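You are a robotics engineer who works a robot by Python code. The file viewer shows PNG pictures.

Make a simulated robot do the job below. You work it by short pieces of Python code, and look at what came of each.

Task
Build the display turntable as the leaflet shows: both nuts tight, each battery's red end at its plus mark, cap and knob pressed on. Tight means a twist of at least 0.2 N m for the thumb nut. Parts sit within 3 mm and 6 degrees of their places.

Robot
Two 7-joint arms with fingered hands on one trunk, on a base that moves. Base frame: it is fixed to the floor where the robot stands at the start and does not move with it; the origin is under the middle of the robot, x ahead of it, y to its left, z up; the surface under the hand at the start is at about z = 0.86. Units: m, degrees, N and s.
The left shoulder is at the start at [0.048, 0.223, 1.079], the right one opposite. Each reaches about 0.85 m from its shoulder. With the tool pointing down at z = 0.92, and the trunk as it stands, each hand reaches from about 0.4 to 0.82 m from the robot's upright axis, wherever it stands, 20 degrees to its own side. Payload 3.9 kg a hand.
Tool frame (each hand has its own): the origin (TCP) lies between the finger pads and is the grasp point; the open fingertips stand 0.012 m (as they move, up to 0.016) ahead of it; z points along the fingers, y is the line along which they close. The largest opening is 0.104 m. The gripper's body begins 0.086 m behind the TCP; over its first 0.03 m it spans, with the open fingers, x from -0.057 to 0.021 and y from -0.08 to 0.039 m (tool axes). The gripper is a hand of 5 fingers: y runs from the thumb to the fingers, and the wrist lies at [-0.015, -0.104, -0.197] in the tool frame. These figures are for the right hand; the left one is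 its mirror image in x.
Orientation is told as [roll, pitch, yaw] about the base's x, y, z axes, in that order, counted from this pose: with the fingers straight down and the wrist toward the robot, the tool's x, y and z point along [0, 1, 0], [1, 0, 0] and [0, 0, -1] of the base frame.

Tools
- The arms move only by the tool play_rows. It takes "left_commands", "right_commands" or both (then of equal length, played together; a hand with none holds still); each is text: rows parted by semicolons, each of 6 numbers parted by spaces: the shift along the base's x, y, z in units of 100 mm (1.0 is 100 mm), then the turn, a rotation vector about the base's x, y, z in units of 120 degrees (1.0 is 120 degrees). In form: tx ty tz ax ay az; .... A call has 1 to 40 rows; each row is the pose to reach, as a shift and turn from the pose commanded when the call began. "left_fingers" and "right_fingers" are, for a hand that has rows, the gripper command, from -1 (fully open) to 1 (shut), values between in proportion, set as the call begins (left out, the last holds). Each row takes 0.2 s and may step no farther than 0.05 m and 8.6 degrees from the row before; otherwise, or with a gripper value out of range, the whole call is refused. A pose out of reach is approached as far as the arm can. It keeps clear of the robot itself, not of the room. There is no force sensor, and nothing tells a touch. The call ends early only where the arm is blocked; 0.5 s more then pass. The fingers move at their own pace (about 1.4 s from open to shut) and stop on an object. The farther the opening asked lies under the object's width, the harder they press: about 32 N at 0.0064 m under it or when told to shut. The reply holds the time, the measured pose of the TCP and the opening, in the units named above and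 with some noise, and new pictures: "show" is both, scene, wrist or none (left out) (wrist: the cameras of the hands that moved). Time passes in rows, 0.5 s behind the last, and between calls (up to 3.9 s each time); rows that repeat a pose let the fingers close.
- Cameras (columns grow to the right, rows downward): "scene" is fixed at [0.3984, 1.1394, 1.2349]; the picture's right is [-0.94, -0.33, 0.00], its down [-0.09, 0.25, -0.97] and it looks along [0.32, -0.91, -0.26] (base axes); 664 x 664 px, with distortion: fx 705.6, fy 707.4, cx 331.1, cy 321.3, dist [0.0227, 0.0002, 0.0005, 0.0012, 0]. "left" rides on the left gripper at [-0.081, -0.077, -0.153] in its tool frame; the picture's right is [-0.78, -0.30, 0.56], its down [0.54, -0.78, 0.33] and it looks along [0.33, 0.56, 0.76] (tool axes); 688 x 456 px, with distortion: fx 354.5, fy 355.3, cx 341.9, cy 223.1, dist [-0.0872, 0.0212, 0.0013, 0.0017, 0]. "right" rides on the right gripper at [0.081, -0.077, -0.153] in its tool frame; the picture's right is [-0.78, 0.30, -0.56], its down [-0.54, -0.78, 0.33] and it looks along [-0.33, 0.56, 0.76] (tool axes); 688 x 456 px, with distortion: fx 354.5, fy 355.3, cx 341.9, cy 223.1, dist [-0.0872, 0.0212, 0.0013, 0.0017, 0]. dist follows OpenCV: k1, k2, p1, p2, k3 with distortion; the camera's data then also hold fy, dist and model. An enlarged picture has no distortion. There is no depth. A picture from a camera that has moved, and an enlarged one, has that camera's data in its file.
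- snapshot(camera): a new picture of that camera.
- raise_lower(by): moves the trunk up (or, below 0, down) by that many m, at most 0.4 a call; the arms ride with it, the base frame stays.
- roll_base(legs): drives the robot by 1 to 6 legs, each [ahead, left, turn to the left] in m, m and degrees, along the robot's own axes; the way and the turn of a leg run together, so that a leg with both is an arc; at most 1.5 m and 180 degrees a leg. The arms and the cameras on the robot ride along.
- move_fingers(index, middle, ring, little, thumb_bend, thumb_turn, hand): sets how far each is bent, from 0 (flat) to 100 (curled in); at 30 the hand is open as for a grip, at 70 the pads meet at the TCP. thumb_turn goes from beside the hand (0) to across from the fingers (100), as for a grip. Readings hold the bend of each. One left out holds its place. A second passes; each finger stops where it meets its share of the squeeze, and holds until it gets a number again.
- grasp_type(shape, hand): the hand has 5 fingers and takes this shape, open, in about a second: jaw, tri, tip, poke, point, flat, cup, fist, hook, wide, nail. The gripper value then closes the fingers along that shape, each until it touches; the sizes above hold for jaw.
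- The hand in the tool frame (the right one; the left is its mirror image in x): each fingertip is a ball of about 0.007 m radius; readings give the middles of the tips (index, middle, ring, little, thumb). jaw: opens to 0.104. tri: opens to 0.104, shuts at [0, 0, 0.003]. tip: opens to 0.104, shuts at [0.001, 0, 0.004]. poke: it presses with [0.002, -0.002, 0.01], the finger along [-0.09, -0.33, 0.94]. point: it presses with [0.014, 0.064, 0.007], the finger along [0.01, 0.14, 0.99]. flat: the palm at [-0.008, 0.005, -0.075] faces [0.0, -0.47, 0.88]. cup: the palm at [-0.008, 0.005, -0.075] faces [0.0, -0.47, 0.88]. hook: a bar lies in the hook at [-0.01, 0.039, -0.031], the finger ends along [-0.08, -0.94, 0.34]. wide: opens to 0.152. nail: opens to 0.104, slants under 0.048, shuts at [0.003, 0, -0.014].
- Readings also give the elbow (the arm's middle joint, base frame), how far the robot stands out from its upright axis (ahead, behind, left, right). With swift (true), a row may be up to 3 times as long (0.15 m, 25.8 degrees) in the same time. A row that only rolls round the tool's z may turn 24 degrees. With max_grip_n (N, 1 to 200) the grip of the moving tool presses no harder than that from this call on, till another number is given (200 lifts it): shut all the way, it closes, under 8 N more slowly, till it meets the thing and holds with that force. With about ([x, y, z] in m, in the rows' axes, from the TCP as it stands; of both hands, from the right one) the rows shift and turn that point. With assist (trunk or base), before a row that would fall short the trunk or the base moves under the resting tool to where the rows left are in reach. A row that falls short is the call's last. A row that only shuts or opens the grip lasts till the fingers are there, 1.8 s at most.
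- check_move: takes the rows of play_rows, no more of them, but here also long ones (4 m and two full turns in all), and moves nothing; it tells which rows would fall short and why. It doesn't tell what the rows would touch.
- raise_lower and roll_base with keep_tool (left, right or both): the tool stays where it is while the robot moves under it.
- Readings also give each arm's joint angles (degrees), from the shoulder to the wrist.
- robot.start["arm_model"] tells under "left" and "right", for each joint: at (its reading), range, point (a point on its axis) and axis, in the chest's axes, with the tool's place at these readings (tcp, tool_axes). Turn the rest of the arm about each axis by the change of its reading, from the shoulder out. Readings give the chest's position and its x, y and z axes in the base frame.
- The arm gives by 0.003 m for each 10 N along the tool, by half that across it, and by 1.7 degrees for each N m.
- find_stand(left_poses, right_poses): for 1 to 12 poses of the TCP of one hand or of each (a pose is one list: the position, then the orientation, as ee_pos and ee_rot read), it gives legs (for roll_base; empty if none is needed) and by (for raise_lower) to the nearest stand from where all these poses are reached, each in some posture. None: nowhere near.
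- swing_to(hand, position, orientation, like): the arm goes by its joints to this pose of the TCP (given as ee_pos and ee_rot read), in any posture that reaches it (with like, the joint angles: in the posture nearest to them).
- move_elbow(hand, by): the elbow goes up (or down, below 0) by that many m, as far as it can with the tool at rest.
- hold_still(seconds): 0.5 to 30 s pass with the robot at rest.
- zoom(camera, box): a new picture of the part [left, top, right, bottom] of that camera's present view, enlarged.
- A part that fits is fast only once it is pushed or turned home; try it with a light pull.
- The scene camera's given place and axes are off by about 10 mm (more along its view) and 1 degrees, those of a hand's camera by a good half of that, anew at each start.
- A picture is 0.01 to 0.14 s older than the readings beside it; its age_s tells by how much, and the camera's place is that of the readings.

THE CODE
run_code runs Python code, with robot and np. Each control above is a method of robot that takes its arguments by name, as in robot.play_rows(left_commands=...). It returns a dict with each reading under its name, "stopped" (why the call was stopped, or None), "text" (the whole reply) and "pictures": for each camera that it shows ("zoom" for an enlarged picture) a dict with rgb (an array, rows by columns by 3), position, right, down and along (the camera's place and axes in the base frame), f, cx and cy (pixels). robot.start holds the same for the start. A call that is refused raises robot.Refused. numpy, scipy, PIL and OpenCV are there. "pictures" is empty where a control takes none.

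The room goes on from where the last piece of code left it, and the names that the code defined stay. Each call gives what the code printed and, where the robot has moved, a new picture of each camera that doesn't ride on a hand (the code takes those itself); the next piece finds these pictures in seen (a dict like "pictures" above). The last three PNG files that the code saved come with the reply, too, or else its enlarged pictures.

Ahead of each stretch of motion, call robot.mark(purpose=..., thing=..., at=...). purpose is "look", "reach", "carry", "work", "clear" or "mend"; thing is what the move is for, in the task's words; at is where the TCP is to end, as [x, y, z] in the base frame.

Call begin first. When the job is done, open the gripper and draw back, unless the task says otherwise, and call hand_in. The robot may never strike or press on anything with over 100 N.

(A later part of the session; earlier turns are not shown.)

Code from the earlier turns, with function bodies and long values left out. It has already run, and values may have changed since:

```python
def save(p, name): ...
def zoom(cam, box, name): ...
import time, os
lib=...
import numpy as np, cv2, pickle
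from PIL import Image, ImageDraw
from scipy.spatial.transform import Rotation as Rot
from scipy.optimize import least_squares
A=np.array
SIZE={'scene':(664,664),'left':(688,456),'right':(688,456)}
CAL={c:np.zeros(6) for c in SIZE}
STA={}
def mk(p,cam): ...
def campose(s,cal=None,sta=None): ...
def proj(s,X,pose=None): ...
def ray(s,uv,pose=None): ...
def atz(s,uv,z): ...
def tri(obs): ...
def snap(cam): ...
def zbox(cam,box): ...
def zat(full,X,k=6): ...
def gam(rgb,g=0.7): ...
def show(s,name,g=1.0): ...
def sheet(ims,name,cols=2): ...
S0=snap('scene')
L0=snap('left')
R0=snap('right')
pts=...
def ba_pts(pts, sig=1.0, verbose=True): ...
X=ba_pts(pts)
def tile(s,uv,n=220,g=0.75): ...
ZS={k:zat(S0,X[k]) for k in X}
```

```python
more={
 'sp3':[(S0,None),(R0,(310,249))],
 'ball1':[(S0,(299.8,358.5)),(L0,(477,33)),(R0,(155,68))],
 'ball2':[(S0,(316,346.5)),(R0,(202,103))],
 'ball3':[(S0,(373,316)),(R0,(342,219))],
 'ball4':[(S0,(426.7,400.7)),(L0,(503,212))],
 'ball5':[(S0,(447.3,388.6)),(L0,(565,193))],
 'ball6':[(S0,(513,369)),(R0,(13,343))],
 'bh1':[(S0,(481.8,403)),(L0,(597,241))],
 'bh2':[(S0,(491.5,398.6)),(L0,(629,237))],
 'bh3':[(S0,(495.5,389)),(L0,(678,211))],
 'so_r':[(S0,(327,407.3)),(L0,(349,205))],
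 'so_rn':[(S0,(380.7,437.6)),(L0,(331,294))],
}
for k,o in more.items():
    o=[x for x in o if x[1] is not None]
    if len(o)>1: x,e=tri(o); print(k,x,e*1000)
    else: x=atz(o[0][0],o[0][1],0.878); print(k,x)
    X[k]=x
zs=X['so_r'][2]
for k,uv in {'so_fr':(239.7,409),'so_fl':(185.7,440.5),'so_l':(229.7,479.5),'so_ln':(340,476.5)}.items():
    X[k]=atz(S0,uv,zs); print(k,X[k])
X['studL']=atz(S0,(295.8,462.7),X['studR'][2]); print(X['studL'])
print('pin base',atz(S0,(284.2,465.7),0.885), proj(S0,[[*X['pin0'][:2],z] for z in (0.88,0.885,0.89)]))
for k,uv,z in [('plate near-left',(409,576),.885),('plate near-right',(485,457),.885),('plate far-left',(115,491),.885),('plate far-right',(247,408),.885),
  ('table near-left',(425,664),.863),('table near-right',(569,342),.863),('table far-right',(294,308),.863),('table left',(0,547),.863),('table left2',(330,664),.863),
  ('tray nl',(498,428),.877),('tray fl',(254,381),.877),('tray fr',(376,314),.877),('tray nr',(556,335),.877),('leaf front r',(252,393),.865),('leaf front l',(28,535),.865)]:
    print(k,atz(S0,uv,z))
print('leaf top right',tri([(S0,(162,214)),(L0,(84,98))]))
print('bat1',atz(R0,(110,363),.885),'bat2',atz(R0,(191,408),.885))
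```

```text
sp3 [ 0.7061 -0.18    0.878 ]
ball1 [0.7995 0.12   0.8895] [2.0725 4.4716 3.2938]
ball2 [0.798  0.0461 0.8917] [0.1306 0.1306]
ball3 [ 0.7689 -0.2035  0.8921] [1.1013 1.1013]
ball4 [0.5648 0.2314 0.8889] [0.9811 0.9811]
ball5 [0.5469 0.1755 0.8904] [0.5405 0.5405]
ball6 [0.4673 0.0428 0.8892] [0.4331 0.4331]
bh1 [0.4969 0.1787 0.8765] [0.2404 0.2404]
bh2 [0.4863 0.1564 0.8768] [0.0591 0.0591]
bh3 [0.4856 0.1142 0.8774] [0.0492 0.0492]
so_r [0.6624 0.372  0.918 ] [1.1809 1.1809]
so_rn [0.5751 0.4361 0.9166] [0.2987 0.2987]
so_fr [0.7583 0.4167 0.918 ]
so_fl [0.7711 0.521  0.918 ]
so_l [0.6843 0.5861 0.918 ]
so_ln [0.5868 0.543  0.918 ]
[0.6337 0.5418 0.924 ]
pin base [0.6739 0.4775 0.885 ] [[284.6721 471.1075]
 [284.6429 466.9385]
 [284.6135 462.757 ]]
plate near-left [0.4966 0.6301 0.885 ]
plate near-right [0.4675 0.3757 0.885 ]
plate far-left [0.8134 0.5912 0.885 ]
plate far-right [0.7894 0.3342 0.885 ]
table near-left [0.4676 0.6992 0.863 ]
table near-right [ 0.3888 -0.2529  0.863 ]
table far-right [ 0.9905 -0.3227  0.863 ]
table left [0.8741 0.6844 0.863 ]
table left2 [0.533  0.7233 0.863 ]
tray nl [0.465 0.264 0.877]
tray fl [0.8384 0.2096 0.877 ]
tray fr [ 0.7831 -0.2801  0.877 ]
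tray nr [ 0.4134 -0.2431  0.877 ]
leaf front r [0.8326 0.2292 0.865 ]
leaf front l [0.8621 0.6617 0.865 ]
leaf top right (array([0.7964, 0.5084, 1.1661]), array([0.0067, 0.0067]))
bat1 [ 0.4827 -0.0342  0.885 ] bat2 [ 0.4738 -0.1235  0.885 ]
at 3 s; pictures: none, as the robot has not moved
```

```python
def P6(k,z=None,yaw=0):
    x=X[k]; return [float(x[0]),float(x[1]),float(x[2] if z is None else z),0.,0.,float(yaw)]
X['bat1']=A([0.4827,-0.0342,0.885]); X['bat2']=A([0.4738,-0.1235,0.885]); X['hold1']=A([0.51,0.52,0.9]); X['hold2']=A([0.515,0.585,0.9])
plate=['pin0','so_fr','so_fl','so_l','kpin','hold2','studL']
def fs(**k):
    try:
        r=robot.find_stand(**k); print('  ',r['text'])
    except Exception as e: print('ERR',e)
print('left plate'); fs(left_poses=[P6(k) for k in plate])
print('right plate'); fs(right_poses=[P6(k) for k in plate])
print('left plate+left tray'); fs(left_poses=[P6(k,yaw=10) for k in plate]+[P6(k,yaw=-10) for k in ['sp1','ball1','ball2','bh1','sp2']])
print('left all'); fs(left_poses=[P6(k,yaw=20) for k in ['so_fl','so_l','kpin']]+[P6(k,yaw=-30) for k in ['sp1','ball3','knob','nut2','brass']])
print('both'); fs(left_poses=[P6(k) for k in ['sp1','pin0']],right_poses=[P6(k) for k in ['sp2','sp3','ball3','knob']])
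for k in ['sp1','sp2','sp3','ball3','knob','brass','pin0','so_fl']:
    for h in ['left','right']:
        print(k,h,end=''); fs(**{h+'_poses':[P6(k)]})
```

```text
left plate
   legs: [[0.15, 0.075, 0.0]]
by: -0.1
right plate
   legs: [[0.15, 0.375, 0.0], [0.0, 0.0, 15.0]]
by: -0.1
left plate+left tray
   legs: [[0.075, 0.15, 0.0], [0.0, 0.0, -30.0]]
by: -0.2
left all
   legs: [[0.075, 0.15, 0.0], [0.0, 0.0, -60.0]]
by: -0.1
both
   legs: [[0.15, 0.075, 0.0]]
by: -0.1
sp1 left   legs: [[0.15, 0.075, 0.0]]
by: -0.1
sp1 right   legs: [[0.15, 0.15, 0.0], [0.0, 0.0, 15.0]]
by: -0.1
sp2 left   legs: [[0.075, -0.075, 0.0], [0.0, 0.0, -15.0]]
by: -0.1
sp2 right   legs: [[0.15, 0.075, 0.0]]
by: 0.0
sp3 left   legs: [[0.075, -0.15, 0.0]]
by: -0.1
sp3 right   legs: [[0.075, 0.0, 0.0]]
by: 0.0
ball3 left   legs: [[0.075, -0.075, 0.0], [0.0, 0.0, -30.0]]
by: -0.1
ball3 right   legs: [[0.15, 0.075, 0.0]]
by: 0.0
knob left   legs: [[0.075, -0.225, 0.0]]
by: -0.1
knob right   legs: [[0.075, 0.0, 0.0]]
by: 0.0
brass left   legs: []
by: 0.0
brass right   legs: []
by: 0.0
pin0 left   legs: [[0.075, 0.075, 0.0]]
by: 0.0
pin0 right   legs: [[0.15, 0.375, 0.0]]
by: 0.0
so_fl left   legs: [[0.15, 0.15, 0.0]]
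by: 0.0
so_fl right   legs: [[0.15, 0.45, 0.0], [0.0, 0.0, 15.0]]
by: 0.0
at 3 s; pictures: scene
```

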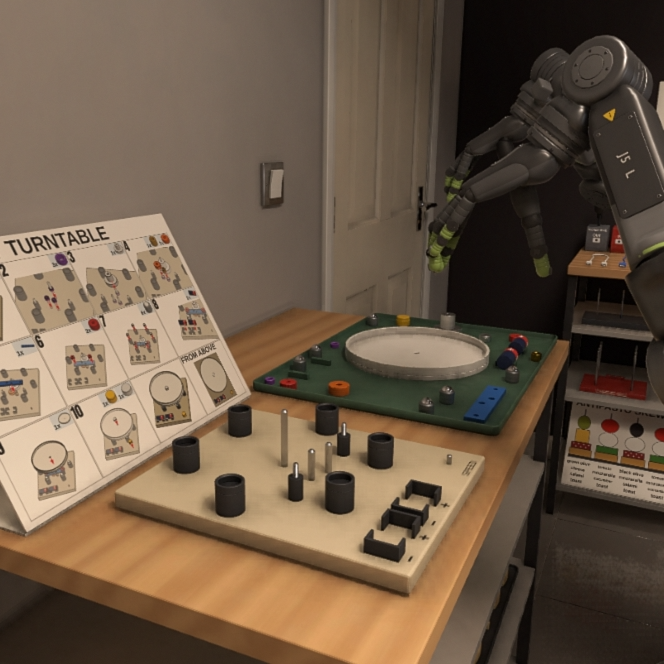

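```python
lib2=r'''
AM=robot.start['arm_model']
R00=A([[0,1,0],[1,0,0],[0,0,-1.]]).T
def rpy2R(rpy): return Rot.from_euler('xyz',rpy,degrees=True).as_matrix()@R00
def R2rpy(R): return Rot.from_matrix(R@R00.T).as_euler('xyz',degrees=True)
def orth(R):
    u,_,vt=np.linalg.svd(A(R,float)); return u@vt
_AM={h:dict(at=A(AM[h]['at']),rng=A(AM[h]['range']),pt=A(AM[h]['point']),ax=A(AM[h]['axis'])/np.linalg.norm(AM[h]['axis'],axis=1)[:,None],tcp=A(AM[h]['tcp']),Rt=orth(A(AM[h]['tool_axes']).T)) for h in AM}
def rodr(a,t):
    K=A([[0,-a[2],a[1]],[a[2],0,-a[0]],[-a[1],a[0],0]]); return np.eye(3)+np.sin(t)*K+(1-np.cos(t))*K@K
def fk(h,q):
    m=_AM[h]; R=np.eye(3); t=np.zeros(3); pts=[]; axs=[]
    for i in range(7):
        p=R@m['pt'][i]+t; a=R@m['ax'][i]; pts.append(p); axs.append(a)
        Q=rodr(a,np.radians(q[i]-m['at'][i])); R=Q@R; t=Q@(t-p)+p
    return R@m['tcp']+t, R@m['Rt'], A(pts), A(axs)
def ik(h,p,R,q0,it=60,marg=2):
    m=_AM[h]; q=A(q0,float).copy(); lo=m['rng'][:,0]+marg; hi=m['rng'][:,1]-marg; mid=(lo+hi)/2; half=(hi-lo)/2
    for k in range(it):
        pp,RR,pts,axs=fk(h,q); e=np.r_[p-pp,0.2*Rot.from_matrix(R@RR.T).as_rotvec()]
        J=np.r_[np.cross(axs,pp-pts).T,0.2*axs.T]
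        Ji=J.T@np.linalg.inv(J@J.T+1e-5*np.eye(6)); dq=Ji@e
        if k<it-12:
            u=(q-mid)/half; dq+=(np.eye(7)-Ji@J)@(-0.25*u**5)
        n=np.abs(dq).max()
        if n>0.3: dq*=0.3/n
        q=np.clip(q+np.degrees(dq),lo,hi)
    pp,RR,pts,axs=fk(h,q); e=np.r_[p-pp,0.2*Rot.from_matrix(R@RR.T).as_rotvec()]
    return q,np.linalg.norm(e),pts
CH0=(A([0.0064,0.004,1.0836]),orth(A(robot.start['chest axes']).T))
def chest(bx,by,hd,dz=0):
    Z=Rot.from_euler('z',hd,degrees=True).as_matrix(); return Z@CH0[0]+[bx,by,dz], Z@CH0[1]
def ikw(h,p,rpy,ch,q0,**k):
    q,e,pts=ik(h,ch[1].T@(A(p)-ch[0]),ch[1].T@rpy2R(rpy),q0,**k); return q,e,pts@ch[1].T+ch[0]
'''
open('lib2.py','w').write(lib2); exec(lib2)
qL=A(robot.start['left_joint angles']); qR=A(robot.start['right_joint angles'])
ch=chest(0,0,0)
for h,q in (('left',qL),('right',qR)):
    p,R,pts,ax=fk(h,q); print(h,ch[1]@p+ch[0],R2rpy(ch[1]@R))
def yawrange(h,p,ch,q0,y0):
    q,e,_=ikw(h,p,[0,0,y0],ch,q0)
    if e>0.001: return None
    out=[]
    for sg in (-1,1):
        qq=q.copy(); y=y0
        while abs(y-y0)<200:
            q2,e,_=ikw(h,p,[0,0,y+sg*10],ch,qq,it=25)
            if e>0.001: break
            qq=q2; y+=sg*10
        out.append(y)
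    return out
t=time.time()
for st in [(0.15,0.075,0,0),(0.12,0.08,-30,0),(0.1,0.1,-45,0),(0.075,0.12,-60,0)]:
    ch=chest(*st); sh=ch[1]@_AM['left']['pt'][1]+ch[0]; print(st,'shoulder',sh)
    s=''
    for k in ['sp1','sp2','sp3','ball3','knob','hub','brass','nut2','bat1','ball6','bh1','pin0','studL','studR','so_fl','so_l','kpin','hold2']:
        d=X[k]-sh; y0=int(round(np.degrees(np.arctan2(d[1],d[0]))/10)*10)-10
        s+=f"{k}:{yawrange('left',X[k],ch,qL,y0)} "
    print(s)
print(time.time()-t)
zoom('scene',[415,170,565,290],'a.png')
zoom('left',[230,140,400,252],'b.png')
zoom('left',[310,350,470,456],'c.png')
```

```text
left [0.4739 0.3267 1.0992] [ 0.0406 -0.0069  0.0111]
right [ 0.5434 -0.1068  1.1405] [ 0.0048 -0.0154 -0.0655]
(0.15, 0.075, 0, 0) shoulder [0.1938 0.301  1.0789]
sp1:[-80, 80] sp2:[-70, 20] sp3:[-50, -40] ball3:None knob:None hub:[-90, -30] brass:[-200, 0] nut2:[-130, -40] bat1:[-240, 40] ball6:[-250, 60] bh1:None pin0:[-110, 120] studL:[-110, 120] studR:[-140, 130] so_fl:[-60, 120] so_l:[-80, 130] kpin:None hold2:[-110, 80] 
(0.12, 0.08, -30, 0) shoulder [0.271  0.2538 1.0789]
sp1:[-130, 110] sp2:[-120, 80] sp3:[-130, 50] ball3:[-90, 20] knob:[-110, 30] hub:[-170, 60] brass:[-270, 40] nut2:[-210, 70] bat1:[-260, 40] ball6:None bh1:None pin0:[-110, 180] studL:[-110, 190] studR:[-140, 170] so_fl:[-80, 90] so_l:[-90, 180] kpin:None hold2:None 
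(0.1, 0.1, -45, 0) shoulder [0.2908 0.2288 1.0789]
sp1:[-130, 90] sp2:[-140, 90] sp3:[-140, 70] ball3:[-110, 40] knob:[-120, 40] hub:[-180, 70] brass:[-270, -70] nut2:[-230, 60] bat1:None ball6:None bh1:None pin0:[-120, 190] studL:None studR:[20, 180] so_fl:[-80, 160] so_l:[-90, 180] kpin:None hold2:None 
(0.075, 0.12, -60, 0) shoulder [0.2926 0.195  1.0789]
sp1:[-130, 70] sp2:[-150, 80] sp3:[-160, 70] ball3:[-120, 50] knob:[-140, 60] hub:[-190, 80] brass:None nut2:[-250, 50] bat1:None ball6:None bh1:None pin0:None studL:None studR:None so_fl:[-70, 150] so_l:None kpin:None hold2:None 
10.604435443878174
at 3 s; pictures: a.png, b.png, c.png
```

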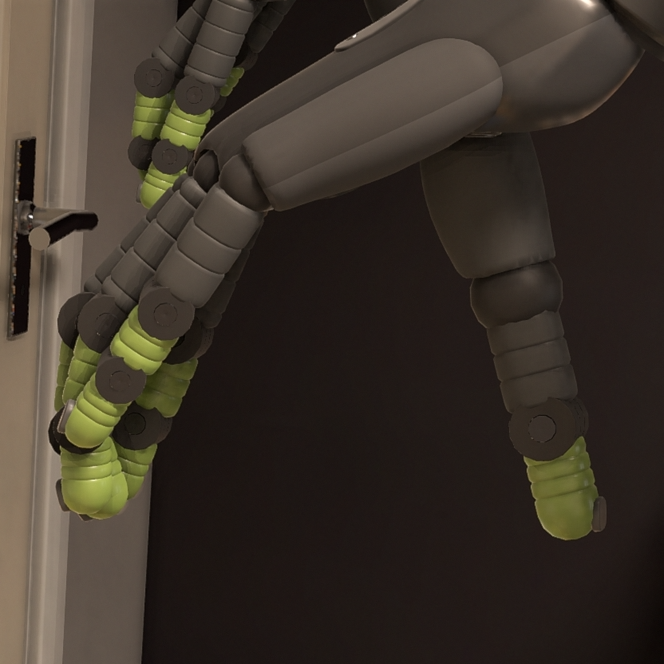

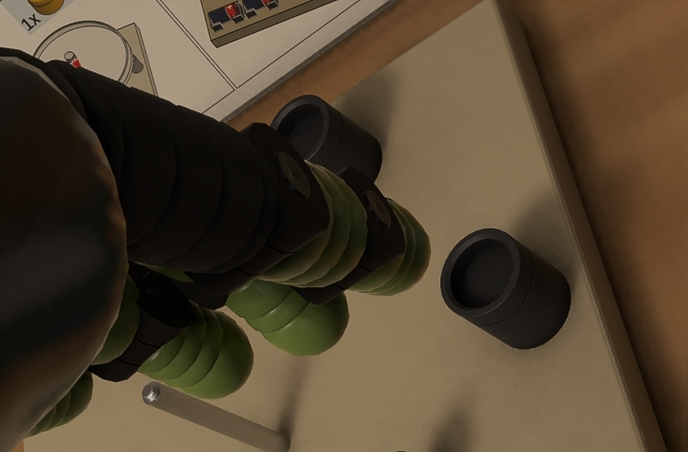

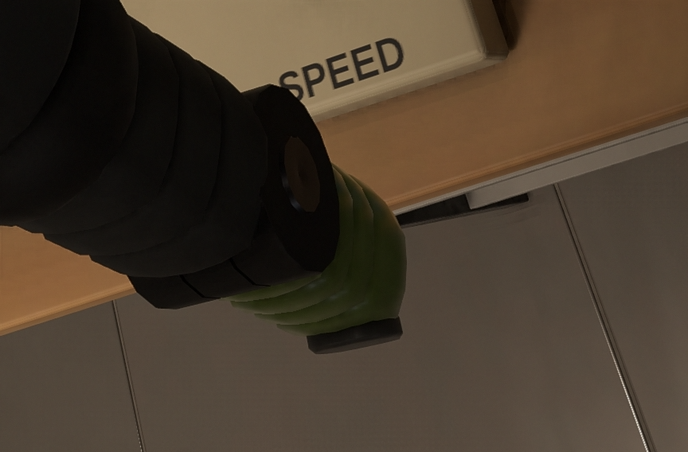

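```python
for x in (0.80,0.85,0.9,0.95,1.0):
    print(x,end=''); fs(left_poses=[[x,0.1,0.92,0,0,-10]])
for x in (0.80,0.85,0.9):
    print('two',x,end=''); fs(left_poses=[[x,0.35,0.95,0,0,0]],right_poses=[[x,-0.2,0.95,0,0,0]])
print('a',end=''); fs(left_poses=[P6(k,yaw=10) for k in ['so_fl','so_l','pin0']]+[P6(k,yaw=-40) for k in ['sp2','sp3','ball3','knob']]+[P6('sp1')])
print('b',end=''); fs(left_poses=[P6(k,yaw=10) for k in ['pin0','studL']]+[P6(k,yaw=-40) for k in ['sp2','sp3','hub','brass','nut2']]+[P6('sp1')])
print('c',end=''); fs(left_poses=[P6(k,yaw=10) for k in ['pin0']]+[P6(k,yaw=-40) for k in ['sp2','sp3']]+[P6('sp1')])
r=robot.check_move(left_commands='1.9 1.5 -1.5 0 0 0'); print(r['text'])
r=robot.check_move(left_commands='3.4 -1.3 -2.0 0 0 0'); print(r['text'])
```

```text
0.8   legs: [[0.075, 0.0, 0.0], [0.0, 0.0, -15.0]]
by: -0.1
0.85   legs: [[0.15, 0.075, 0.0], [0.0, 0.0, -15.0]]
by: -0.1
0.9   legs: [[0.15, 0.075, 0.0], [0.0, 0.0, -30.0]]
by: -0.1
0.95   legs: [[0.15, 0.075, 0.0], [0.0, 0.0, -60.0]]
by: 0.0
1.0   legs: [[0.15, 0.075, 0.0], [0.0, 0.0, -60.0]]
by: 0.0
two 0.8   legs: [[0.15, 0.075, 0.0]]
by: 0.0
two 0.85   legs: [[0.15, 0.075, 0.0]]
by: -0.1
two 0.9   legs: [[0.15, 0.075, 0.0]]
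by: -0.1
a   legs: [[0.15, 0.075, 0.0], [0.0, 0.0, -30.0]]
by: -0.1
b   legs: [[0.15, 0.075, 0.0], [0.0, 0.0, -15.0]]
by: -0.1
c   legs: [[0.075, 0.0, 0.0], [0.0, 0.0, -30.0]]
by: 0.0
every row is in reach
left fingertips at the last pose, as now bent (base frame): [[0.727, 0.468, 0.946], [0.728, 0.485, 0.945], [0.729, 0.502, 0.949], [0.726, 0.517, 0.968], [0.61, 0.474, 0.947]]
left hand would fall short: row 1 (row 1: the arm is stretched; short by 0.045 m and 0.0 degrees; the last pose is in reach with the trunk moved by -0.15 m; with assist the robot looks for a place from which the rows are in reach)
left fingertips at the last pose, as now bent (base frame): [[0.877, 0.188, 0.896], [0.878, 0.205, 0.895], [0.879, 0.222, 0.899], [0.876, 0.237, 0.918], [0.76, 0.194, 0.897]]
at 3 s; pictures: scene
```

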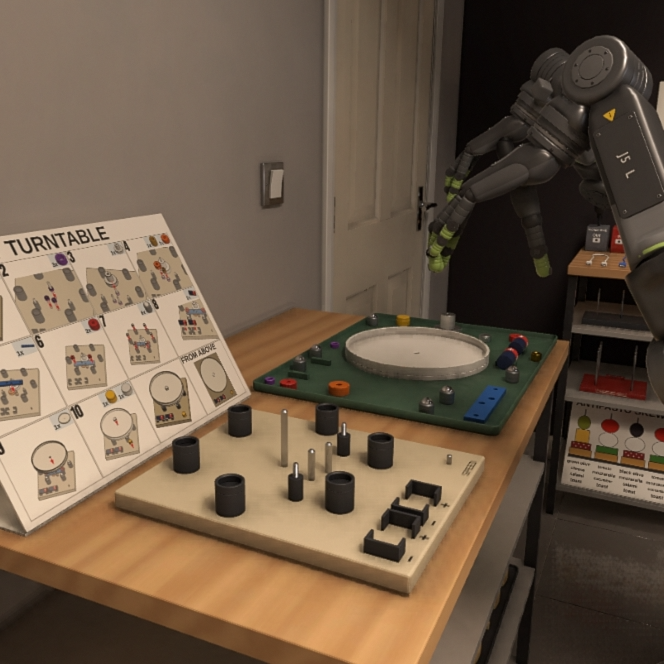

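```python
lib3=r'''
TH=np.linspace(0,2*np.pi,72,endpoint=False)
# dims in mm; z is counted from the object's top (0) downward (negative)
DIM=dict(sp_r=8,sp_h=8,sp_c=0.4,sp_hr=5.0, nut_r=12.8,nut_h=10,nut_c=0.6,nut_hr=3.4, or_r=16,or_h=12,or_c=0.7,or_hr=4.8,
  br_r=10,br_h=13,br_c=0.6,br_hr=5, pin_r=4,pin_t=2.2,pin_c=2, so_r=16.3,so_h=34,so_c=0.3,so_hr=13, st_r=2.6,st_t=1.4,st_c=1.3,po_r=8,po_z=14,po_h=38,
  ba_r=10,ba_h=16,ba_c=1,ba_br=6.5,ba_bz=0, hub_r=14,hub_h=26,hub_c=0.5,hub_hr=4.8,hub_fr=26,hub_fh=36, kn_r=12.5,kn_r2=13.2,kn_h=20,kn_z=8,kn_c=1.2,
  cap_r=11,cap_h=10,cap_c=1.5, kp_r=3,kp_t=1.5,kp_c=1.5, bh_r=4.3,be_r=3.3, pl_hr=5,pl_r=110,pl_z=10)
def cyl(r,h,c): return [(r-c,0),(r,-c),(r,-h+c),(r-c,-h)]
def SHAPE(kind,D):
    if kind=='sp': return dict(out=(cyl(D['sp_r'],D['sp_h'],D['sp_c']),0),hole=([(D['sp_hr'],0)],0))
    if kind=='nut': return dict(out=(cyl(D['nut_r'],D['nut_h'],D['nut_c']),0),hole=([(D['nut_hr'],0)],0))
    if kind=='or': return dict(out=(cyl(D['or_r'],D['or_h'],D['or_c']),0),hole=([(D['or_hr'],0)],0))
    if kind=='br': return dict(out=(cyl(D['br_r'],D['br_h'],D['br_c']),0))
    if kind=='pin': return dict(out=([(D['pin_t'],0),(D['pin_r'],-D['pin_c']),(D['pin_r'],-24)],1))
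    if kind=='pin0': return dict(out=([(D['pin_t'],0),(D['pin_r'],-D['pin_c']),(D['pin_r'],-55)],1))
    if kind=='kp': return dict(out=([(D['kp_t'],0),(D['kp_r'],-D['kp_c']),(D['kp_r'],-8)],1))
    if kind=='st': return dict(out=([(D['st_t'],0),(D['st_r'],-D['st_c']),(D['st_r'],-8)],1),post=([(D['po_r'],-D['po_z']),(D['po_r'],-D['po_h'])],0))
    if kind=='so': return dict(out=(cyl(D['so_r'],D['so_h'],D['so_c']),0),hole=([(D['so_hr'],0)],0))
    if kind=='ba': return dict(out=(cyl(D['ba_r'],D['ba_h'],D['ba_c']),0))
    if kind=='hub': return dict(out=([(D['hub_r']-D['hub_c'],0),(D['hub_r'],-D['hub_c']),(D['hub_r'],-D['hub_h'])],1),hole=([(D['hub_hr'],0)],0),fl=([(D['hub_fr'],-D['hub_h']),(D['hub_fr'],-D['hub_fh'])],0))
    if kind=='kn': return dict(out=([(D['kn_r']-D['kn_c'],0),(D['kn_r'],-D['kn_c']),(D['kn_r2'],-D['kn_z']),(D['kn_r2'],-D['kn_h'])],0))
    if kind=='cap': return dict(out=(cyl(D['cap_r'],D['cap_h'],D['cap_c'])[:2]+[(D['cap_r'],-D['cap_h'])],0))
    if kind=='bh': return dict(hole=([(D['bh_r'],0)],0))
    if kind=='be': return dict(hole=([(D['be_r'],0)],0))
    if kind=='pl': return dict(hole=([(D['pl_hr'],0)],0))
UP=A([0,0,1.])
def basis(a):
    e1=np.cross(a,[0,1.,0]) if abs(a[1])<.9 else np.cross(a,[1.,0,0]); e1/=np.linalg.norm(e1); return e1,np.cross(a,e1)
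def contour(s,C,prof,opn=0,a=UP,n=64,pose=None):
    pose=campose(s) if pose is None else pose
    e1,e2=basis(a); ring=np.outer(np.cos(TH),e1)+np.outer(np.sin(TH),e2)
    P=np.concatenate([C+a*z*1e-3+ring*r*1e-3 for r,z in prof]); uv=proj(s,P,pose)
    H=uv[cv2.convexHull(uv.astype(np.float32),returnPoints=False)[:,0]]; H=np.r_[H,H[:1]]
    L=np.r_[0,np.cumsum(np.linalg.norm(np.diff(H,axis=0),axis=1))]; t=(np.arange(n)+.5)/n*L[-1]
    g=lambda t:np.stack([np.interp(t%L[-1],L,H[:,0]),np.interp(t%L[-1],L,H[:,1])],1)
    p=g(t); T=g(t+1.5)-g(t-1.5); T/=np.linalg.norm(T,axis=1)[:,None]; N=np.stack([T[:,1],-T[:,0]],1)
    if np.sum((p-H.mean(0))*N)<0: N=-N
    if opn:
        zl=min(z for r,z in prof); d=proj(s,C+a*zl*1e-3,pose)-proj(s,C,pose); d/=np.linalg.norm(d); k=N@d<0.15; p,N=p[k],N[k]
    return p,N
def grads(s):
    I=np.sqrt(s['rgb'].astype(np.float32)+4)
    I=cv2.GaussianBlur(I,(0,0),0.9)
    return cv2.Sobel(I,cv2.CV_32F,1,0,scale=1/8),cv2.Sobel(I,cv2.CV_32F,0,1,scale=1/8)
def samp(I,q):
    sh=q.shape[:-1]; q=q.reshape(-1,2).astype(np.float32); m=len(q); pad=(-m)%1000
    q=np.r_[q,np.zeros((pad,2),np.float32)].reshape(-1,1000,2)
    o=cv2.remap(I,q[...,0].copy(),q[...,1].copy(),cv2.INTER_LINEAR,borderValue=0)
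    return o.reshape(-1,I.shape[2])[:m].reshape(*sh,-1)
def estr(G,q,N):
    gx=samp(G[0],q); gy=samp(G[1],q)
    return gx*N[...,0:1]+gy*N[...,1:2], -gx*N[...,1:2]+gy*N[...,0:1]
def bestshift(G,p,N,w,step=1.,tol=1):
    g=np.arange(-w,w+.1,step); D=np.stack(np.meshgrid(g,g),-1).reshape(-1,2); best=0
    for o in ([0] if tol==0 else [-1.5*tol,0,1.5*tol]):
        a,b=estr(G,(p+o*N)[None]+D[:,None],N[None]); e=np.clip(np.linalg.norm(a,axis=-1)-0.7*np.linalg.norm(b,axis=-1),0,None)
        best=np.maximum(best,np.sqrt(np.minimum(e,0.6))*(1 if o==0 else 0.9))
    sc=best.mean(1); return D[sc.argmax()],sc.max()
def edges(G,p,N,w,thr=0.05):
    t=np.arange(-w-.5,w+.6,.25); T=np.stack([-N[:,1],N[:,0]],1); a=0;b=0
    for o in (-1.5,0,1.5):
        aa,bb=estr(G,(p+o*T)[:,None]+t[None,:,None]*N[:,None],N[:,None]); a=a+aa/3; b=b+bb/3
    e=np.linalg.norm(a,axis=-1); eb=np.linalg.norm(b,axis=-1)
    pk=np.zeros_like(e,bool); pk[:,1:-1]=(e[:,1:-1]>=e[:,:-2])&(e[:,1:-1]>e[:,2:])
    sc=np.where(pk&(eb<0.6*e),e*np.exp(-0.5*(t/w)**2),0); i=sc.argmax(1); j=np.arange(len(p)); ok=sc[j,i]>thr
    off=t[i].copy()
    for k in np.where(ok)[0]:
        lo=max(i[k]-4,0); hi=min(i[k]+5,len(t)); ww=np.clip(e[k,lo:hi]-0.7*e[k,i[k]],0,None); off[k]=(ww*t[lo:hi]).sum()/ww.sum()
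    return p+off[:,None]*N,ok
def planes(s,q,N):
    m=np.stack([N[:,0]*s['f'],N[:,1]*s['fy'],-(N[:,0]*(q[:,0]-s['cx'])+N[:,1]*(q[:,1]-s['cy']))],1)
    return m/np.linalg.norm(m,axis=1)[:,None]
def resid(m,pose,C,prof,a=UP):
    P,R=pose; M=m@R.T; ma=M@a; pr=A(prof,float)*1e-3
    sup=(ma[:,None]*pr[None,:,1]+np.sqrt(np.clip(1-ma**2,0,1))[:,None]*pr[None,:,0]).max(1)
    return (M@(C-P)+sup)/np.linalg.norm(C-P)      # radians
def meta(s): return {k:v for k,v in s.items() if k not in('rgb',)}
def track(s,name,kind,C,search=14,w=3.5,a=UP,parts=None,mask=None):
    G=grads(s); sh=SHAPE(kind,DIM); H,W=s['rgb'].shape[:2]
    cs={k:contour(s,C,pr,op,a,n=64 if k!='hole' else 32) for k,(pr,op) in sh.items() if parts is None or k in parts}
    if mask is not None:
        cs={k:(p[mask(p,N)],N[mask(p,N)]) for k,(p,N) in cs.items()}
    p=np.concatenate([c[0] for c in cs.values()]); N=np.concatenate([c[1] for c in cs.values()])
    d=np.zeros(2); sc=0
    if search>20:
        d,sc=bestshift(G,p,N,search,2.); d2,sc=bestshift(G,p+d,N,3); d=d+d2
    elif search: d,sc=bestshift(G,p,N,search)
    o=dict(s=s,name=name,kind=kind,m={},q={},shift=d,score=sc)
    for k,(p,N) in cs.items():
        q,ok=edges(G,p+d,N,w); ok&=(q[:,0]>3)&(q[:,0]<W-4)&(q[:,1]>3)&(q[:,1]<H-4)
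        o['m'][k]=planes(s,q[ok],N[ok]); o['q'][k]=q[ok]
    return o
def overlay(o,C,a=UP,n=220,g=0.7,pad=1.25):
    s=o['s']; sh=SHAPE(o['kind'],DIM); cs=[contour(s,C,pr,op,a,n=90)[0] for k,(pr,op) in sh.items() if k in o['m']]
    P=np.concatenate(cs+list(o['q'].values())); c=(P.max(0)+P.min(0))/2; r=max((P.max(0)-P.min(0)).max()/2*pad,25); k=n/(2*r)
    M=A([[k,0,n/2-k*c[0]],[0,k,n/2-k*c[1]]]); I=cv2.warpAffine(gam(s['rgb'],g),M,(n,n),flags=cv2.INTER_LINEAR)
    for p in np.concatenate(cs): cv2.circle(I,tuple(np.round((M@np.r_[p,1])*16).astype(int)),8,(0,255,255),-1,cv2.LINE_AA,4)
    for q in o['q'].values():
        for p in q: cv2.circle(I,tuple(np.round((M@np.r_[p,1])*16).astype(int)),12,(255,255,0),-1,cv2.LINE_AA,4)
    cv2.putText(I,o['name']+' '+s['cam'][0],(2,12),0,0.45,(255,255,255),1); return I
'''
open('lib3.py','w').write(lib3); exec(lib3)
KIND=dict(sp1='sp',sp2='sp',sp3='sp',nut1='nut',nut2='nut',orange='or',brass='br',pin0='pin0',pinA='pin',pinB='pin',kpin='kp',studL='st',studR='st',
 so_r='so',so_rn='so',so_fr='so',so_fl='so',so_l='so',so_ln='so',hub='hub',knob='kn',cap='cap',bh0='be',bh3='be',bh1='bh',bh2='bh',platter='pl',
 ball1='ba',ball2='ba',ball3='ba',ball4='ba',ball5='ba',ball6='ba')
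for i in range(1,7): X[f'ball{i}'][2]=0.8865
S0=snap('scene'); L1=snap('left'); R1=snap('right')
vis={'scene':[k for k in KIND if k not in('sp3',)],
 'left':['sp1','nut1','orange','pin0','pinB','studR','kpin','so_r','so_rn','bh0','bh1','bh2','bh3','ball1','ball4','ball5'],
 'right':['sp1','sp2','sp3','nut1','nut2','orange','brass','hub','knob','cap','platter','ball1','ball2','ball3','ball6']}
ZZ={}
for full in (S0,L1,R1):
    for k in vis[full['cam']]: ZZ[full['cam'],k]=zat(full,X[k]-[0,0,0.01])
OBS={key:track(s,key[1],KIND[key[1]],X[key[1]]) for key,s in ZZ.items()}
keys=list(OBS)
sheet([overlay(OBS[k],X[k[1]],n=160) for k in keys[:32]],'a.png',6)
sheet([overlay(OBS[k],X[k[1]],n=160) for k in keys[32:]],'b.png',6)
```

```text
at 3 s; pictures: a.png, b.png
```

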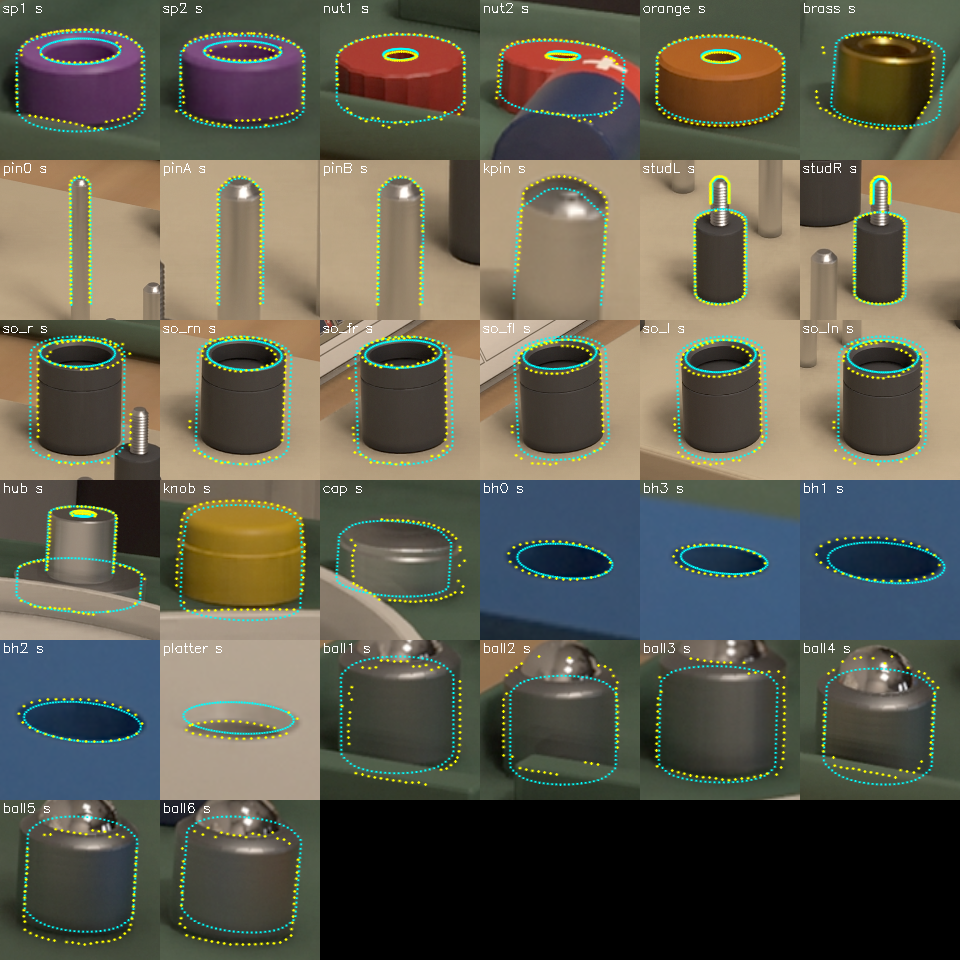

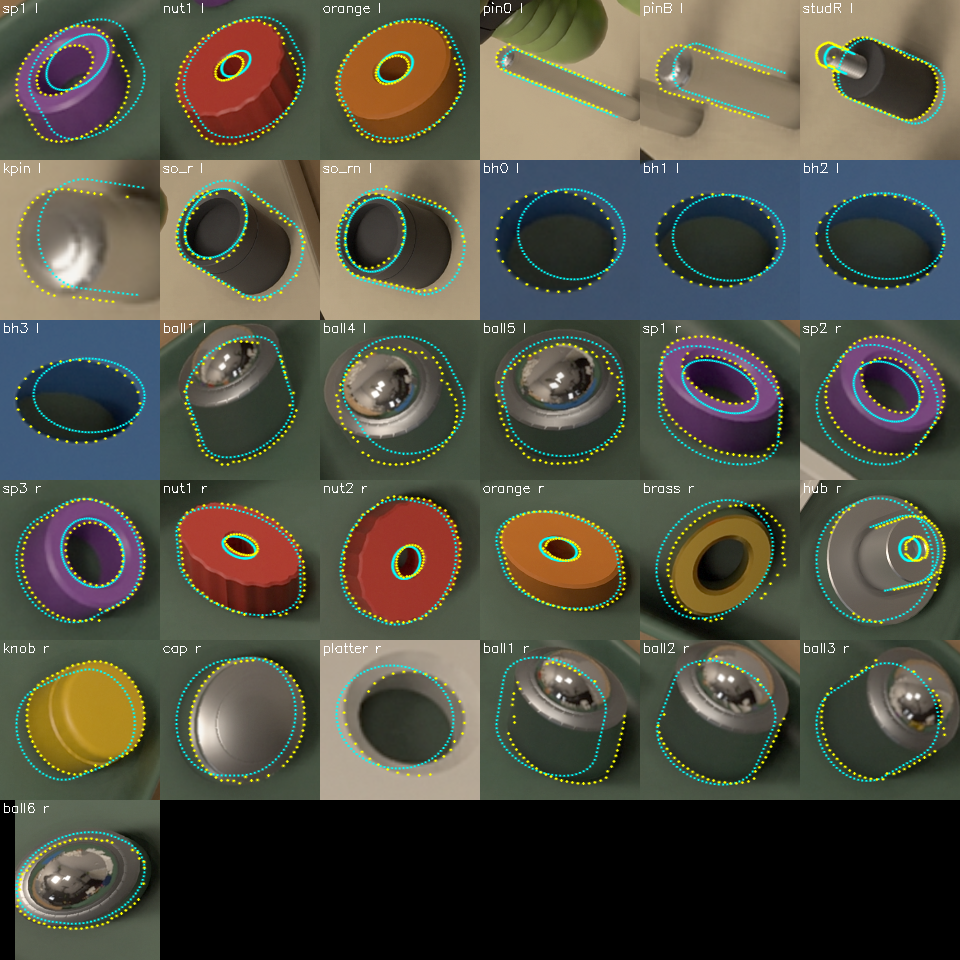

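```python
lib4=r'''
import scipy.sparse as sps
PRI={'scene':[.006,.006,.012,.012,.012,.012],'left':[.003,.003,.006,.007,.007,.007],'right':[.003,.003,.006,.007,.007,.007]}
HK=dict(sp='sp_h',nut='nut_h',br='br_h',ba='ba_h',hub='hub_fh',kn='kn_h',cap='cap_h'); HK['or']='or_h'
LEV=dict(tray=0.869,plate=0.886,bar=0.876,pinAB=0.92)
DK=dict(sp='sp_',nut='nut_',br='br_',pin='pin_',pin0='pin_',kp='kp_',st=('st_','po_'),so='so_',ba='ba_',hub='hub_',kn='kn_',cap='cap_',bh='bh_',be='be_',pl='pl_'); DK['or']='or_'
ONTRAY=set(); STAND={}; STOFF={}; STSIG={}
def stand_apply(P,R,d,c):
    Z=Rot.from_rotvec([d[3],d[4],d[5]]).as_matrix(); return Z@(P-c)+c+d[:3], Z@R
def ba(obs,freedim=True,verbose=True,sig=1.0,extra=None,fixcal=False,nfev=25):
    names=sorted({o['name'] for o in obs}); stas=sorted({o['s']['sta'] for o in obs if o['s']['cam']!='scene'}); cams=list(SIZE)
    kinds={o['name']:o['kind'] for o in obs}
    dims=[d for d in DIM if freedim and any(d.startswith(DK[k]) for k in set(kinds.values()))]
    idx={}; v0=[]; sc=[]
    def add(key,val,s): idx[key]=np.arange(len(v0),len(v0)+len(val)); v0.extend(val); sc.extend([s]*len(val))
    for c in cams: add(('c',c),CAL[c],1e-3)
    for s in stas: add(('s',s),STA.get(s,np.zeros(6)),1e-3)
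    for n in names: add(('x',n),X[n],1e-3)
    for d in dims: add(('d',d),[DIM[d]],1.)
    for l in LEV: add(('l',l),[LEV[l]],1e-3)
    v0=A(v0,float); sc=A(sc); blocks=[]
    def Dv(v):
        D=dict(DIM); D.update({d:v[idx['d',d][0]] for d in dims}); return D
    def dcols(kind): return [idx['d',d] for d in dims if d.startswith(DK[kind])]
    for o in obs:
        s=o['s']; cols=[idx['c',s['cam']],idx['x',o['name']]]+dcols(o['kind'])+([idx['s',s['sta']]] if s['cam']!='scene' else [])
        def f(v,o=o,s=s):
            pose=campose(s,{s['cam']:v[idx['c',s['cam']]]},{s['sta']:v[idx['s',s['sta']]]} if s['cam']!='scene' else {})
            sh=SHAPE(o['kind'],Dv(v)); return np.concatenate([resid(m,pose,v[idx['x',o['name']]],sh[k][0]) for k,m in o['m'].items()])*s['f']
        blocks.append((f,np.concatenate(cols),o.get('w',1.)*0.35/sig,True))
    def pri(key,c,s): blocks.append((lambda v:(v[idx[key]]-c)/s,idx[key],1.,False))
    for c in cams: pri(('c',c),CAL[c].copy() if fixcal else 0,A(PRI[c])*(1e-4 if fixcal else 1))
    for s in stas: pri(('s',s),0,A(STSIG.get(s,[.0006]*3+[.002]*3)))
    for d in dims: pri(('d',d),DIM[d],0.5)
    for l in LEV: pri(('l',l),LEV[l],0.05)
    for n in names:
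        pri(('x',n),X[n].copy(),0.03); k=kinds[n]; l=None
        if n in ONTRAY: l,d='tray',HK[k]
        elif k=='so': l,d='plate','so_h'
        elif k=='st': l,d='plate','po_h'
        elif k in('bh','be') and n.startswith('bh'): l,d='bar',None
        elif k=='pin': l,d='pinAB',None
        if l: blocks.append((lambda v,n=n,l=l,d=d:A([(v[idx['x',n][2]]-(Dv(v)[d]*1e-3 if d else 0)-v[idx['l',l][0]])/0.00015]),np.concatenate([idx['x',n],idx['l',l]]+([idx['d',d]] if d in dims else [])),1.,False))
    if extra: blocks+=extra(idx)
    v=v0.copy()
    for it in range(nfev):
        H=np.zeros((len(v),len(v))); g=np.zeros(len(v)); cs=max(0.7,3*0.6**it)
        for f,cols,w,rob in blocks:
            r=f(v)
            if len(r)==0: continue
            J=np.zeros((len(r),len(cols)))
            for j,c in enumerate(cols):
                old=v[c]; v[c]=old+sc[c]*1e-3; J[:,j]=(f(v)-r)/1e-3; v[c]=old
            W=w*w*(1/(1+(r/cs)**2)**(1 if it<3 else 1.5) if rob else np.ones(len(r)))
            H[np.ix_(cols,cols)]+=J.T@(W[:,None]*J); g[cols]+=J.T@(W*r)
        dv=-np.linalg.solve(H,g); v+=dv*sc
        if it>4 and np.abs(dv).max()<0.02: break
    sd=np.sqrt(np.diag(np.linalg.inv(H)))
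    for c in cams: CAL[c]=v[idx['c',c]]
    for s in stas: STA[s]=v[idx['s',s]]
    for n in names: X[n]=v[idx['x',n]]
    DIM.update(Dv(v))
    for l in LEV: LEV[l]=v[idx['l',l][0]]
    for o,b in zip(obs,blocks): r=b[0](v); o['med']=np.median(np.abs(r)) if len(r) else 9
    if verbose:
        for c in cams: print(c,np.round(CAL[c][:3]*1000,1),np.round(np.degrees(CAL[c][3:]),2),'sd',np.round(sd[idx['c',c]],1))
        print({l:round(LEV[l],4) for l in LEV},'it',it,'worst',[(o['name'],o['s']['cam'][0],round(o['med'],1)) for o in sorted(obs,key=lambda o:-o['med'])[:6]])
    return idx,v,sd
'''
open('lib4.py','w').write(lib4); exec(lib4)
DIM.update(so_r=14.7,so_h=31.5,so_hr=11.8,br_r=8.5,br_h=12,cap_r=9.6,cap_h=10.5,ba_r=11,ba_h=18,ba_c=1.5,kn_h=17.5,kn_r=12,kn_r2=12.7,hub_fr=24,sp_r=7.7,sp_h=7.6,sp_hr=4.7,bh_r=4.5,be_r=3.6,pl_hr=5.5)
ONTRAY={k for k in KIND if KIND[k] in HK}
for i in range(1,7): X[f'ball{i}'][2]=0.888
for k in KIND:
    if KIND[k]=='so': X[k][2]=0.917
for rep in range(3):
    OBS={key:track(s,key[1],KIND[key[1]],X[key[1]],search=12 if rep==0 else 4,w=3.5 if rep<2 else 2.5) for key,s in ZZ.items()}
    for key,o in OBS.items():
        if key[1] in('platter','cap','brass','kpin') or key[1].startswith('ball'): o['w']=0.3
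    t=time.time(); ba(list(OBS.values())); print(time.time()-t)
print({k:round(v,1) for k,v in DIM.items()})
for k in KIND: print(k,X[k])
sheet([overlay(OBS[k],X[k[1]],n=160) for k in keys[:32]],'a.png',6)
sheet([overlay(OBS[k],X[k[1]],n=160) for k in keys[32:]],'b.png',6)
```

```text
scene [ 9.2 -2.8 -9.4] [ 0.45 -0.12 -0.74] sd [4.  2.7 5.5 0.9 3.6 1.2]
left [-2.1 -2.1  4.6] [-0.22  0.11  0.38] sd [2.2 2.2 2.8 3.1 3.6 3.3]
right [-0.5  1.2  3.1] [-0.11 -0.01  0.56] sd [2.4 2.2 2.9 3.4 3.7 3.4]
{'tray': np.float64(0.8686), 'plate': np.float64(0.8852), 'bar': np.float64(0.8755), 'pinAB': np.float64(0.9199)} it 24 worst [('hub', 's', np.float64(10.0)), ('ball4', 's', np.float64(9.0)), ('cap', 's', np.float64(4.6)), ('brass', 's', np.float64(4.2)), ('ball3', 's', np.float64(2.7)), ('platter', 'r', np.float64(1.4))]
2.242879867553711
scene [ 9.3 -2.4 -8.2] [ 0.44 -0.1  -0.77] sd [4.  2.7 5.4 0.9 3.6 1.2]
left [-2.2 -2.2  5.1] [-0.26  0.18  0.4 ] sd [2.2 2.2 2.8 3.1 3.6 3.3]
right [-0.7  1.2  3.8] [-0.13 -0.06  0.54] sd [2.4 2.2 2.9 3.4 3.7 3.4]
{'tray': np.float64(0.8681), 'plate': np.float64(0.8849), 'bar': np.float64(0.8752), 'pinAB': np.float64(0.9195)} it 19 worst [('cap', 's', np.float64(3.8)), ('brass', 's', np.float64(3.7)), ('hub', 's', np.float64(3.0)), ('ball3', 's', np.float64(2.3)), ('ball6', 's', np.float64(1.4)), ('platter', 'r', np.float64(1.4))]
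1.5178985595703125
scene [ 9.4 -2.3 -8.3] [ 0.44 -0.11 -0.77] sd [4.  2.7 5.3 0.8 3.6 1.2]
left [-2.2 -2.2  5.1] [-0.27  0.21  0.39] sd [2.2 2.2 2.8 3.1 3.5 3.3]
right [-0.7  1.4  4. ] [-0.13 -0.06  0.54] sd [2.4 2.2 2.9 3.4 3.6 3.4]
{'tray': np.float64(0.8679), 'plate': np.float64(0.8848), 'bar': np.float64(0.875), 'pinAB': np.float64(0.9193)} it 24 worst [('cap', 's', np.float64(4.0)), ('brass', 's', np.float64(3.9)), ('hub', 's', np.float64(3.0)), ('ball6', 's', np.float64(1.3)), ('ball4', 's', np.float64(1.2)), ('platter', 'r', np.float64(1.1))]
2.1729073524475098
{'sp_r': np.float64(7.6), 'sp_h': np.float64(6.7), 'sp_c': np.float64(-0.3), 'sp_hr': np.float64(4.5), 'nut_r': np.float64(12.7), 'nut_h': np.float64(10.8), 'nut_c': np.float64(0.1), 'nut_hr': np.float64(3.3), 'or_r': np.float64(15.9), 'or_h': np.float64(12.2), 'or_c': np.float64(0.1), 'or_hr': np.float64(4.5), 'br_r': np.float64(8.4), 'br_h': np.float64(12.0), 'br_c': np.float64(0.6), 'br_hr': np.float64(5.0), 'pin_r': np.float64(3.9), 'pin_t': np.float64(2.2), 'pin_c': np.float64(2.0), 'so_r': np.float64(14.4), 'so_h': np.float64(30.5), 'so_c': np.float64(-0.2), 'so_hr': np.float64(11.4), 'st_r': np.float64(2.8), 'st_t': np.float64(2.0), 'st_c': np.float64(1.3), 'po_r': np.float64(7.8), 'po_z': np.float64(14.8), 'po_h': np.float64(38.5), 'ba_r': np.float64(10.9), 'ba_h': np.float64(18.1), 'ba_c': np.float64(1.2), 'ba_br': np.float64(6.5), 'ba_bz': np.float64(0.0), 'hub_r': np.float64(14.0), 'hub_h': np.float64(26.0), 'hub_c': np.float64(0.0), 'hub_hr': np.float64(4.6), 'hub_fr': np.float64(24.2), 'hub_fh': np.float64(36.3), 'kn_r': np.float64(12.1), 'kn_r2': np.float64(13.4), 'kn_h': np.float64(17.5), 'kn_z': np.float64(8.0), 'kn_c': np.float64(1.1), 'cap_r': np.float64(9.6), 'cap_h': np.float64(10.5), 'cap_c':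 np.float64(1.5), 'kp_r': np.float64(2.9), 'kp_t': np.float64(1.5), 'kp_c': np.float64(1.5), 'bh_r': np.float64(4.7), 'be_r': np.float64(3.7), 'pl_hr': np.float64(5.5), 'pl_r': np.float64(110.0), 'pl_z': np.float64(10.0)}
sp1 [0.8204 0.1932 0.8746]
sp2 [ 0.7905 -0.029   0.8746]
sp3 [ 0.7045 -0.1791  0.8746]
nut1 [0.7839 0.2056 0.8788]
nut2 [ 0.4834 -0.1932  0.8788]
orange [0.7064 0.1939 0.8801]
brass [ 0.4387 -0.0846  0.8799]
pin0 [0.6729 0.4796 0.9512]
pinA [0.6333 0.499  0.9193]
pinB [0.6222 0.4762 0.9193]
kpin [0.502  0.4081 0.8956]
studL [0.6336 0.5421 0.9233]
studR [0.6211 0.4272 0.9233]
so_r [0.6612 0.3727 0.9154]
so_rn [0.5746 0.4362 0.9152]
so_fr [0.7596 0.4158 0.9153]
so_fl [0.7712 0.5227 0.9153]
so_l [0.6845 0.5865 0.9153]
so_ln [0.5862 0.5432 0.9153]
hub [ 0.6161 -0.1962  0.9042]
knob [ 0.7131 -0.2327  0.8855]
cap [ 0.5412 -0.1772  0.8784]
bh0 [0.4974 0.2265 0.8749]
bh3 [0.4853 0.1121 0.875 ]
bh1 [0.4966 0.1775 0.8749]
bh2 [0.4856 0.1547 0.875 ]
platter [ 0.6374 -0.0254  0.8752]
ball1 [0.8007 0.1178 0.8861]
ball2 [0.799  0.0465 0.8861]
ball3 [ 0.7691 -0.2034  0.8861]
ball4 [0.5647 0.2323 0.8861]
ball5 [0.5472 0.1736 0.8861]
ball6 [0.4671 0.043  0.8861]
at 3 s; pictures: a.png, b.png
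```

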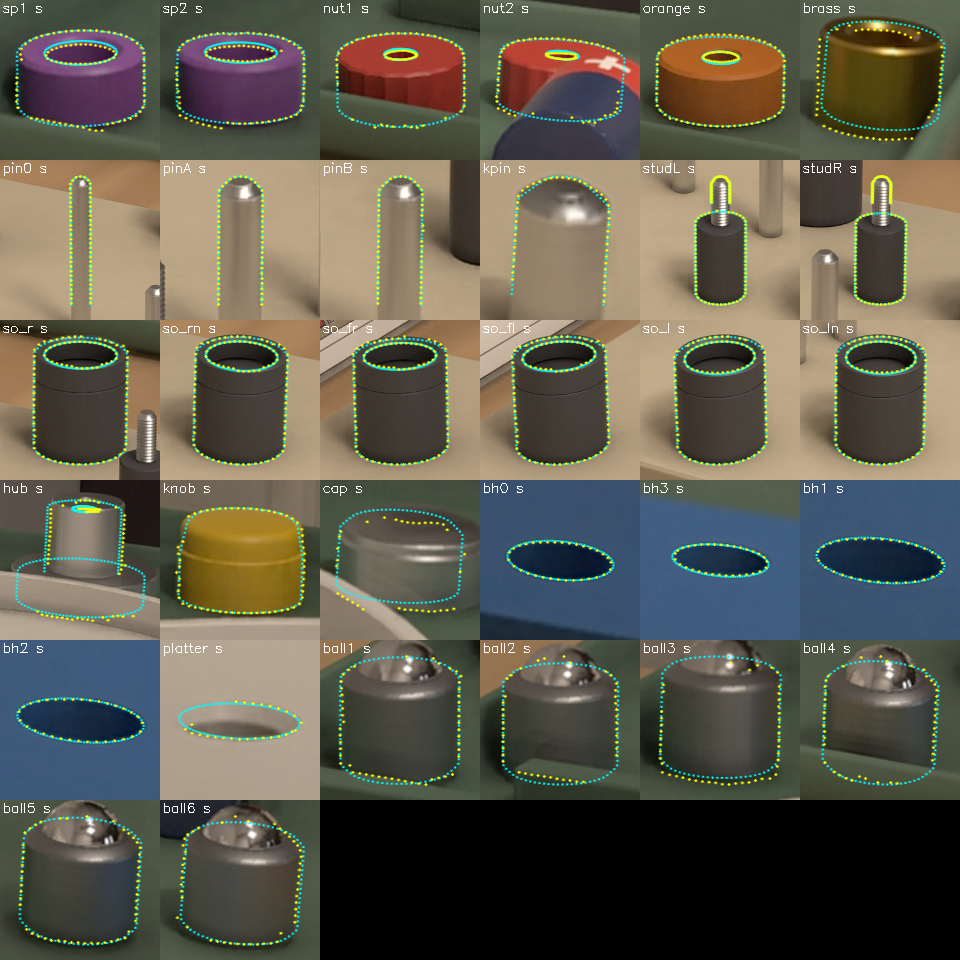

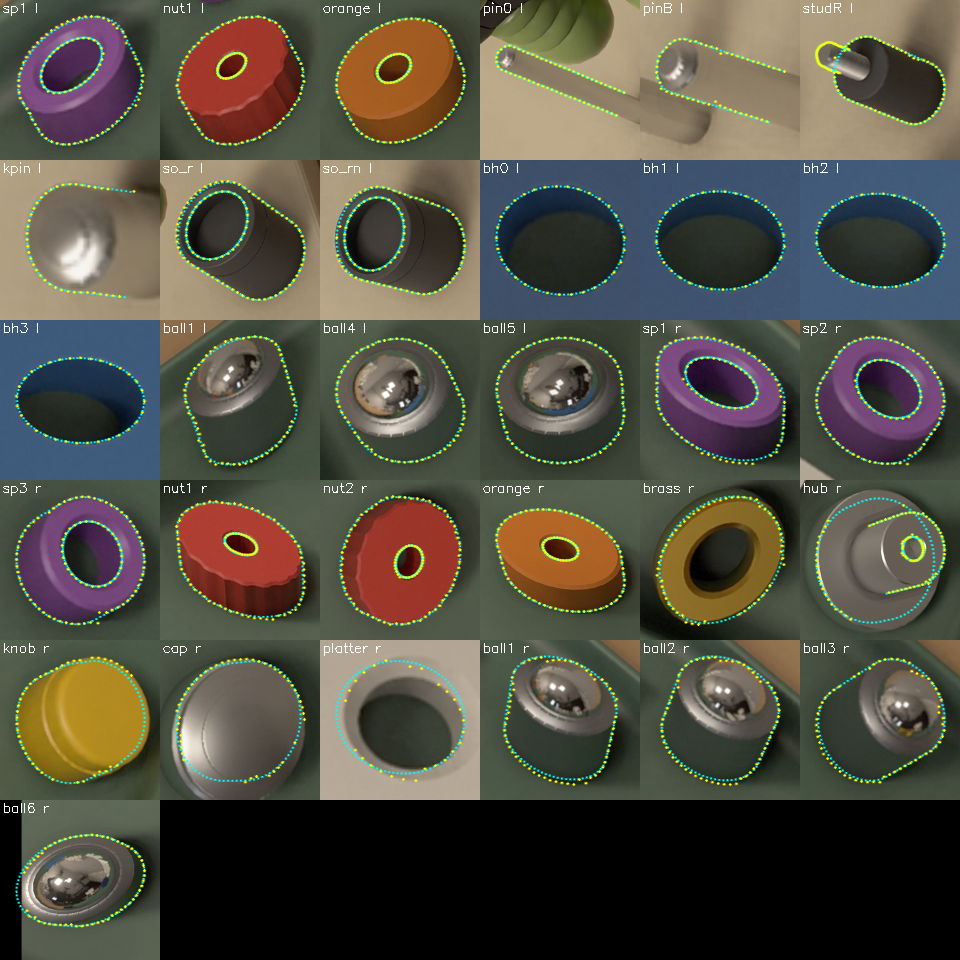

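```python
DIM.update(hub_fr=27.5,hub_r=14.2,hub_h=25,hub_fh=40,cap_r=11,cap_h=11,cap_c=1.0,br_h=12.5,br_r=8.6,kn_h=18.5,sp_c=0.2,so_c=0.2)
X['hub']=A([0.6145,-0.193,0.9085]); X['cap']=A([0.5398,-0.1775,0.879])
def topview(shots,c,half,z,n=800,grid=0.01,g=0.7):
    t=(np.arange(n)-n/2+.5)/n*2*half; Xw=c[0]-t[:,None]+0*t[None]; Yw=c[1]-t[None]+0*t[:,None]
    P=np.stack([Xw,Yw,np.full_like(Xw,z)],-1); o=np.zeros((n,n,3),np.uint8)
    for s in shots:
        uv=proj(s,P).astype(np.float32); H,W=s['rgb'].shape[:2]; ok=(uv[...,0]>0)&(uv[...,0]<W-1)&(uv[...,1]>0)&(uv[...,1]<H-1)
        I=cv2.remap(gam(s['rgb'],g),uv[...,0].copy(),uv[...,1].copy(),cv2.INTER_LINEAR); o[ok]=I[ok]
    for x in np.arange(np.ceil((c[0]-half)/grid)*grid,c[0]+half,grid):
        for y in np.arange(np.ceil((c[1]-half)/grid)*grid,c[1]+half,grid):
            cv2.circle(o,(int(round((c[1]-y)/(2*half)*n+n/2)),int(round((c[0]-x)/(2*half)*n+n/2))),1,(255,255,0),-1)
        cv2.putText(o,'%.2f'%x,(0,int((c[0]-x)/(2*half)*n+n/2)),0,0.35,(255,255,255))
    for y in np.arange(np.ceil((c[1]-half)/grid)*grid,c[1]+half,grid): cv2.putText(o,'%.2f'%y,(int((c[1]-y)/(2*half)*n+n/2)-12,n-3),0,0.33,(255,255,255))
    return o
zl=[L1,zat(L1,X['ball1'],3),zat(L1,X['sp1'],4)]
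Image.fromarray(topview(zl,(0.79,0.165),0.08,0.876)).save('a.png')
zr=[R1]+[zat(R1,X[k],3) for k in ('ball2','sp2','hub','sp3','nut2','brass','bat1','orange')]
Image.fromarray(topview(zr,(0.63,-0.02),0.29,0.876,n=1000,grid=0.02)).save('b.png')
```

```text
at 3 s; pictures: a.png, b.png
```

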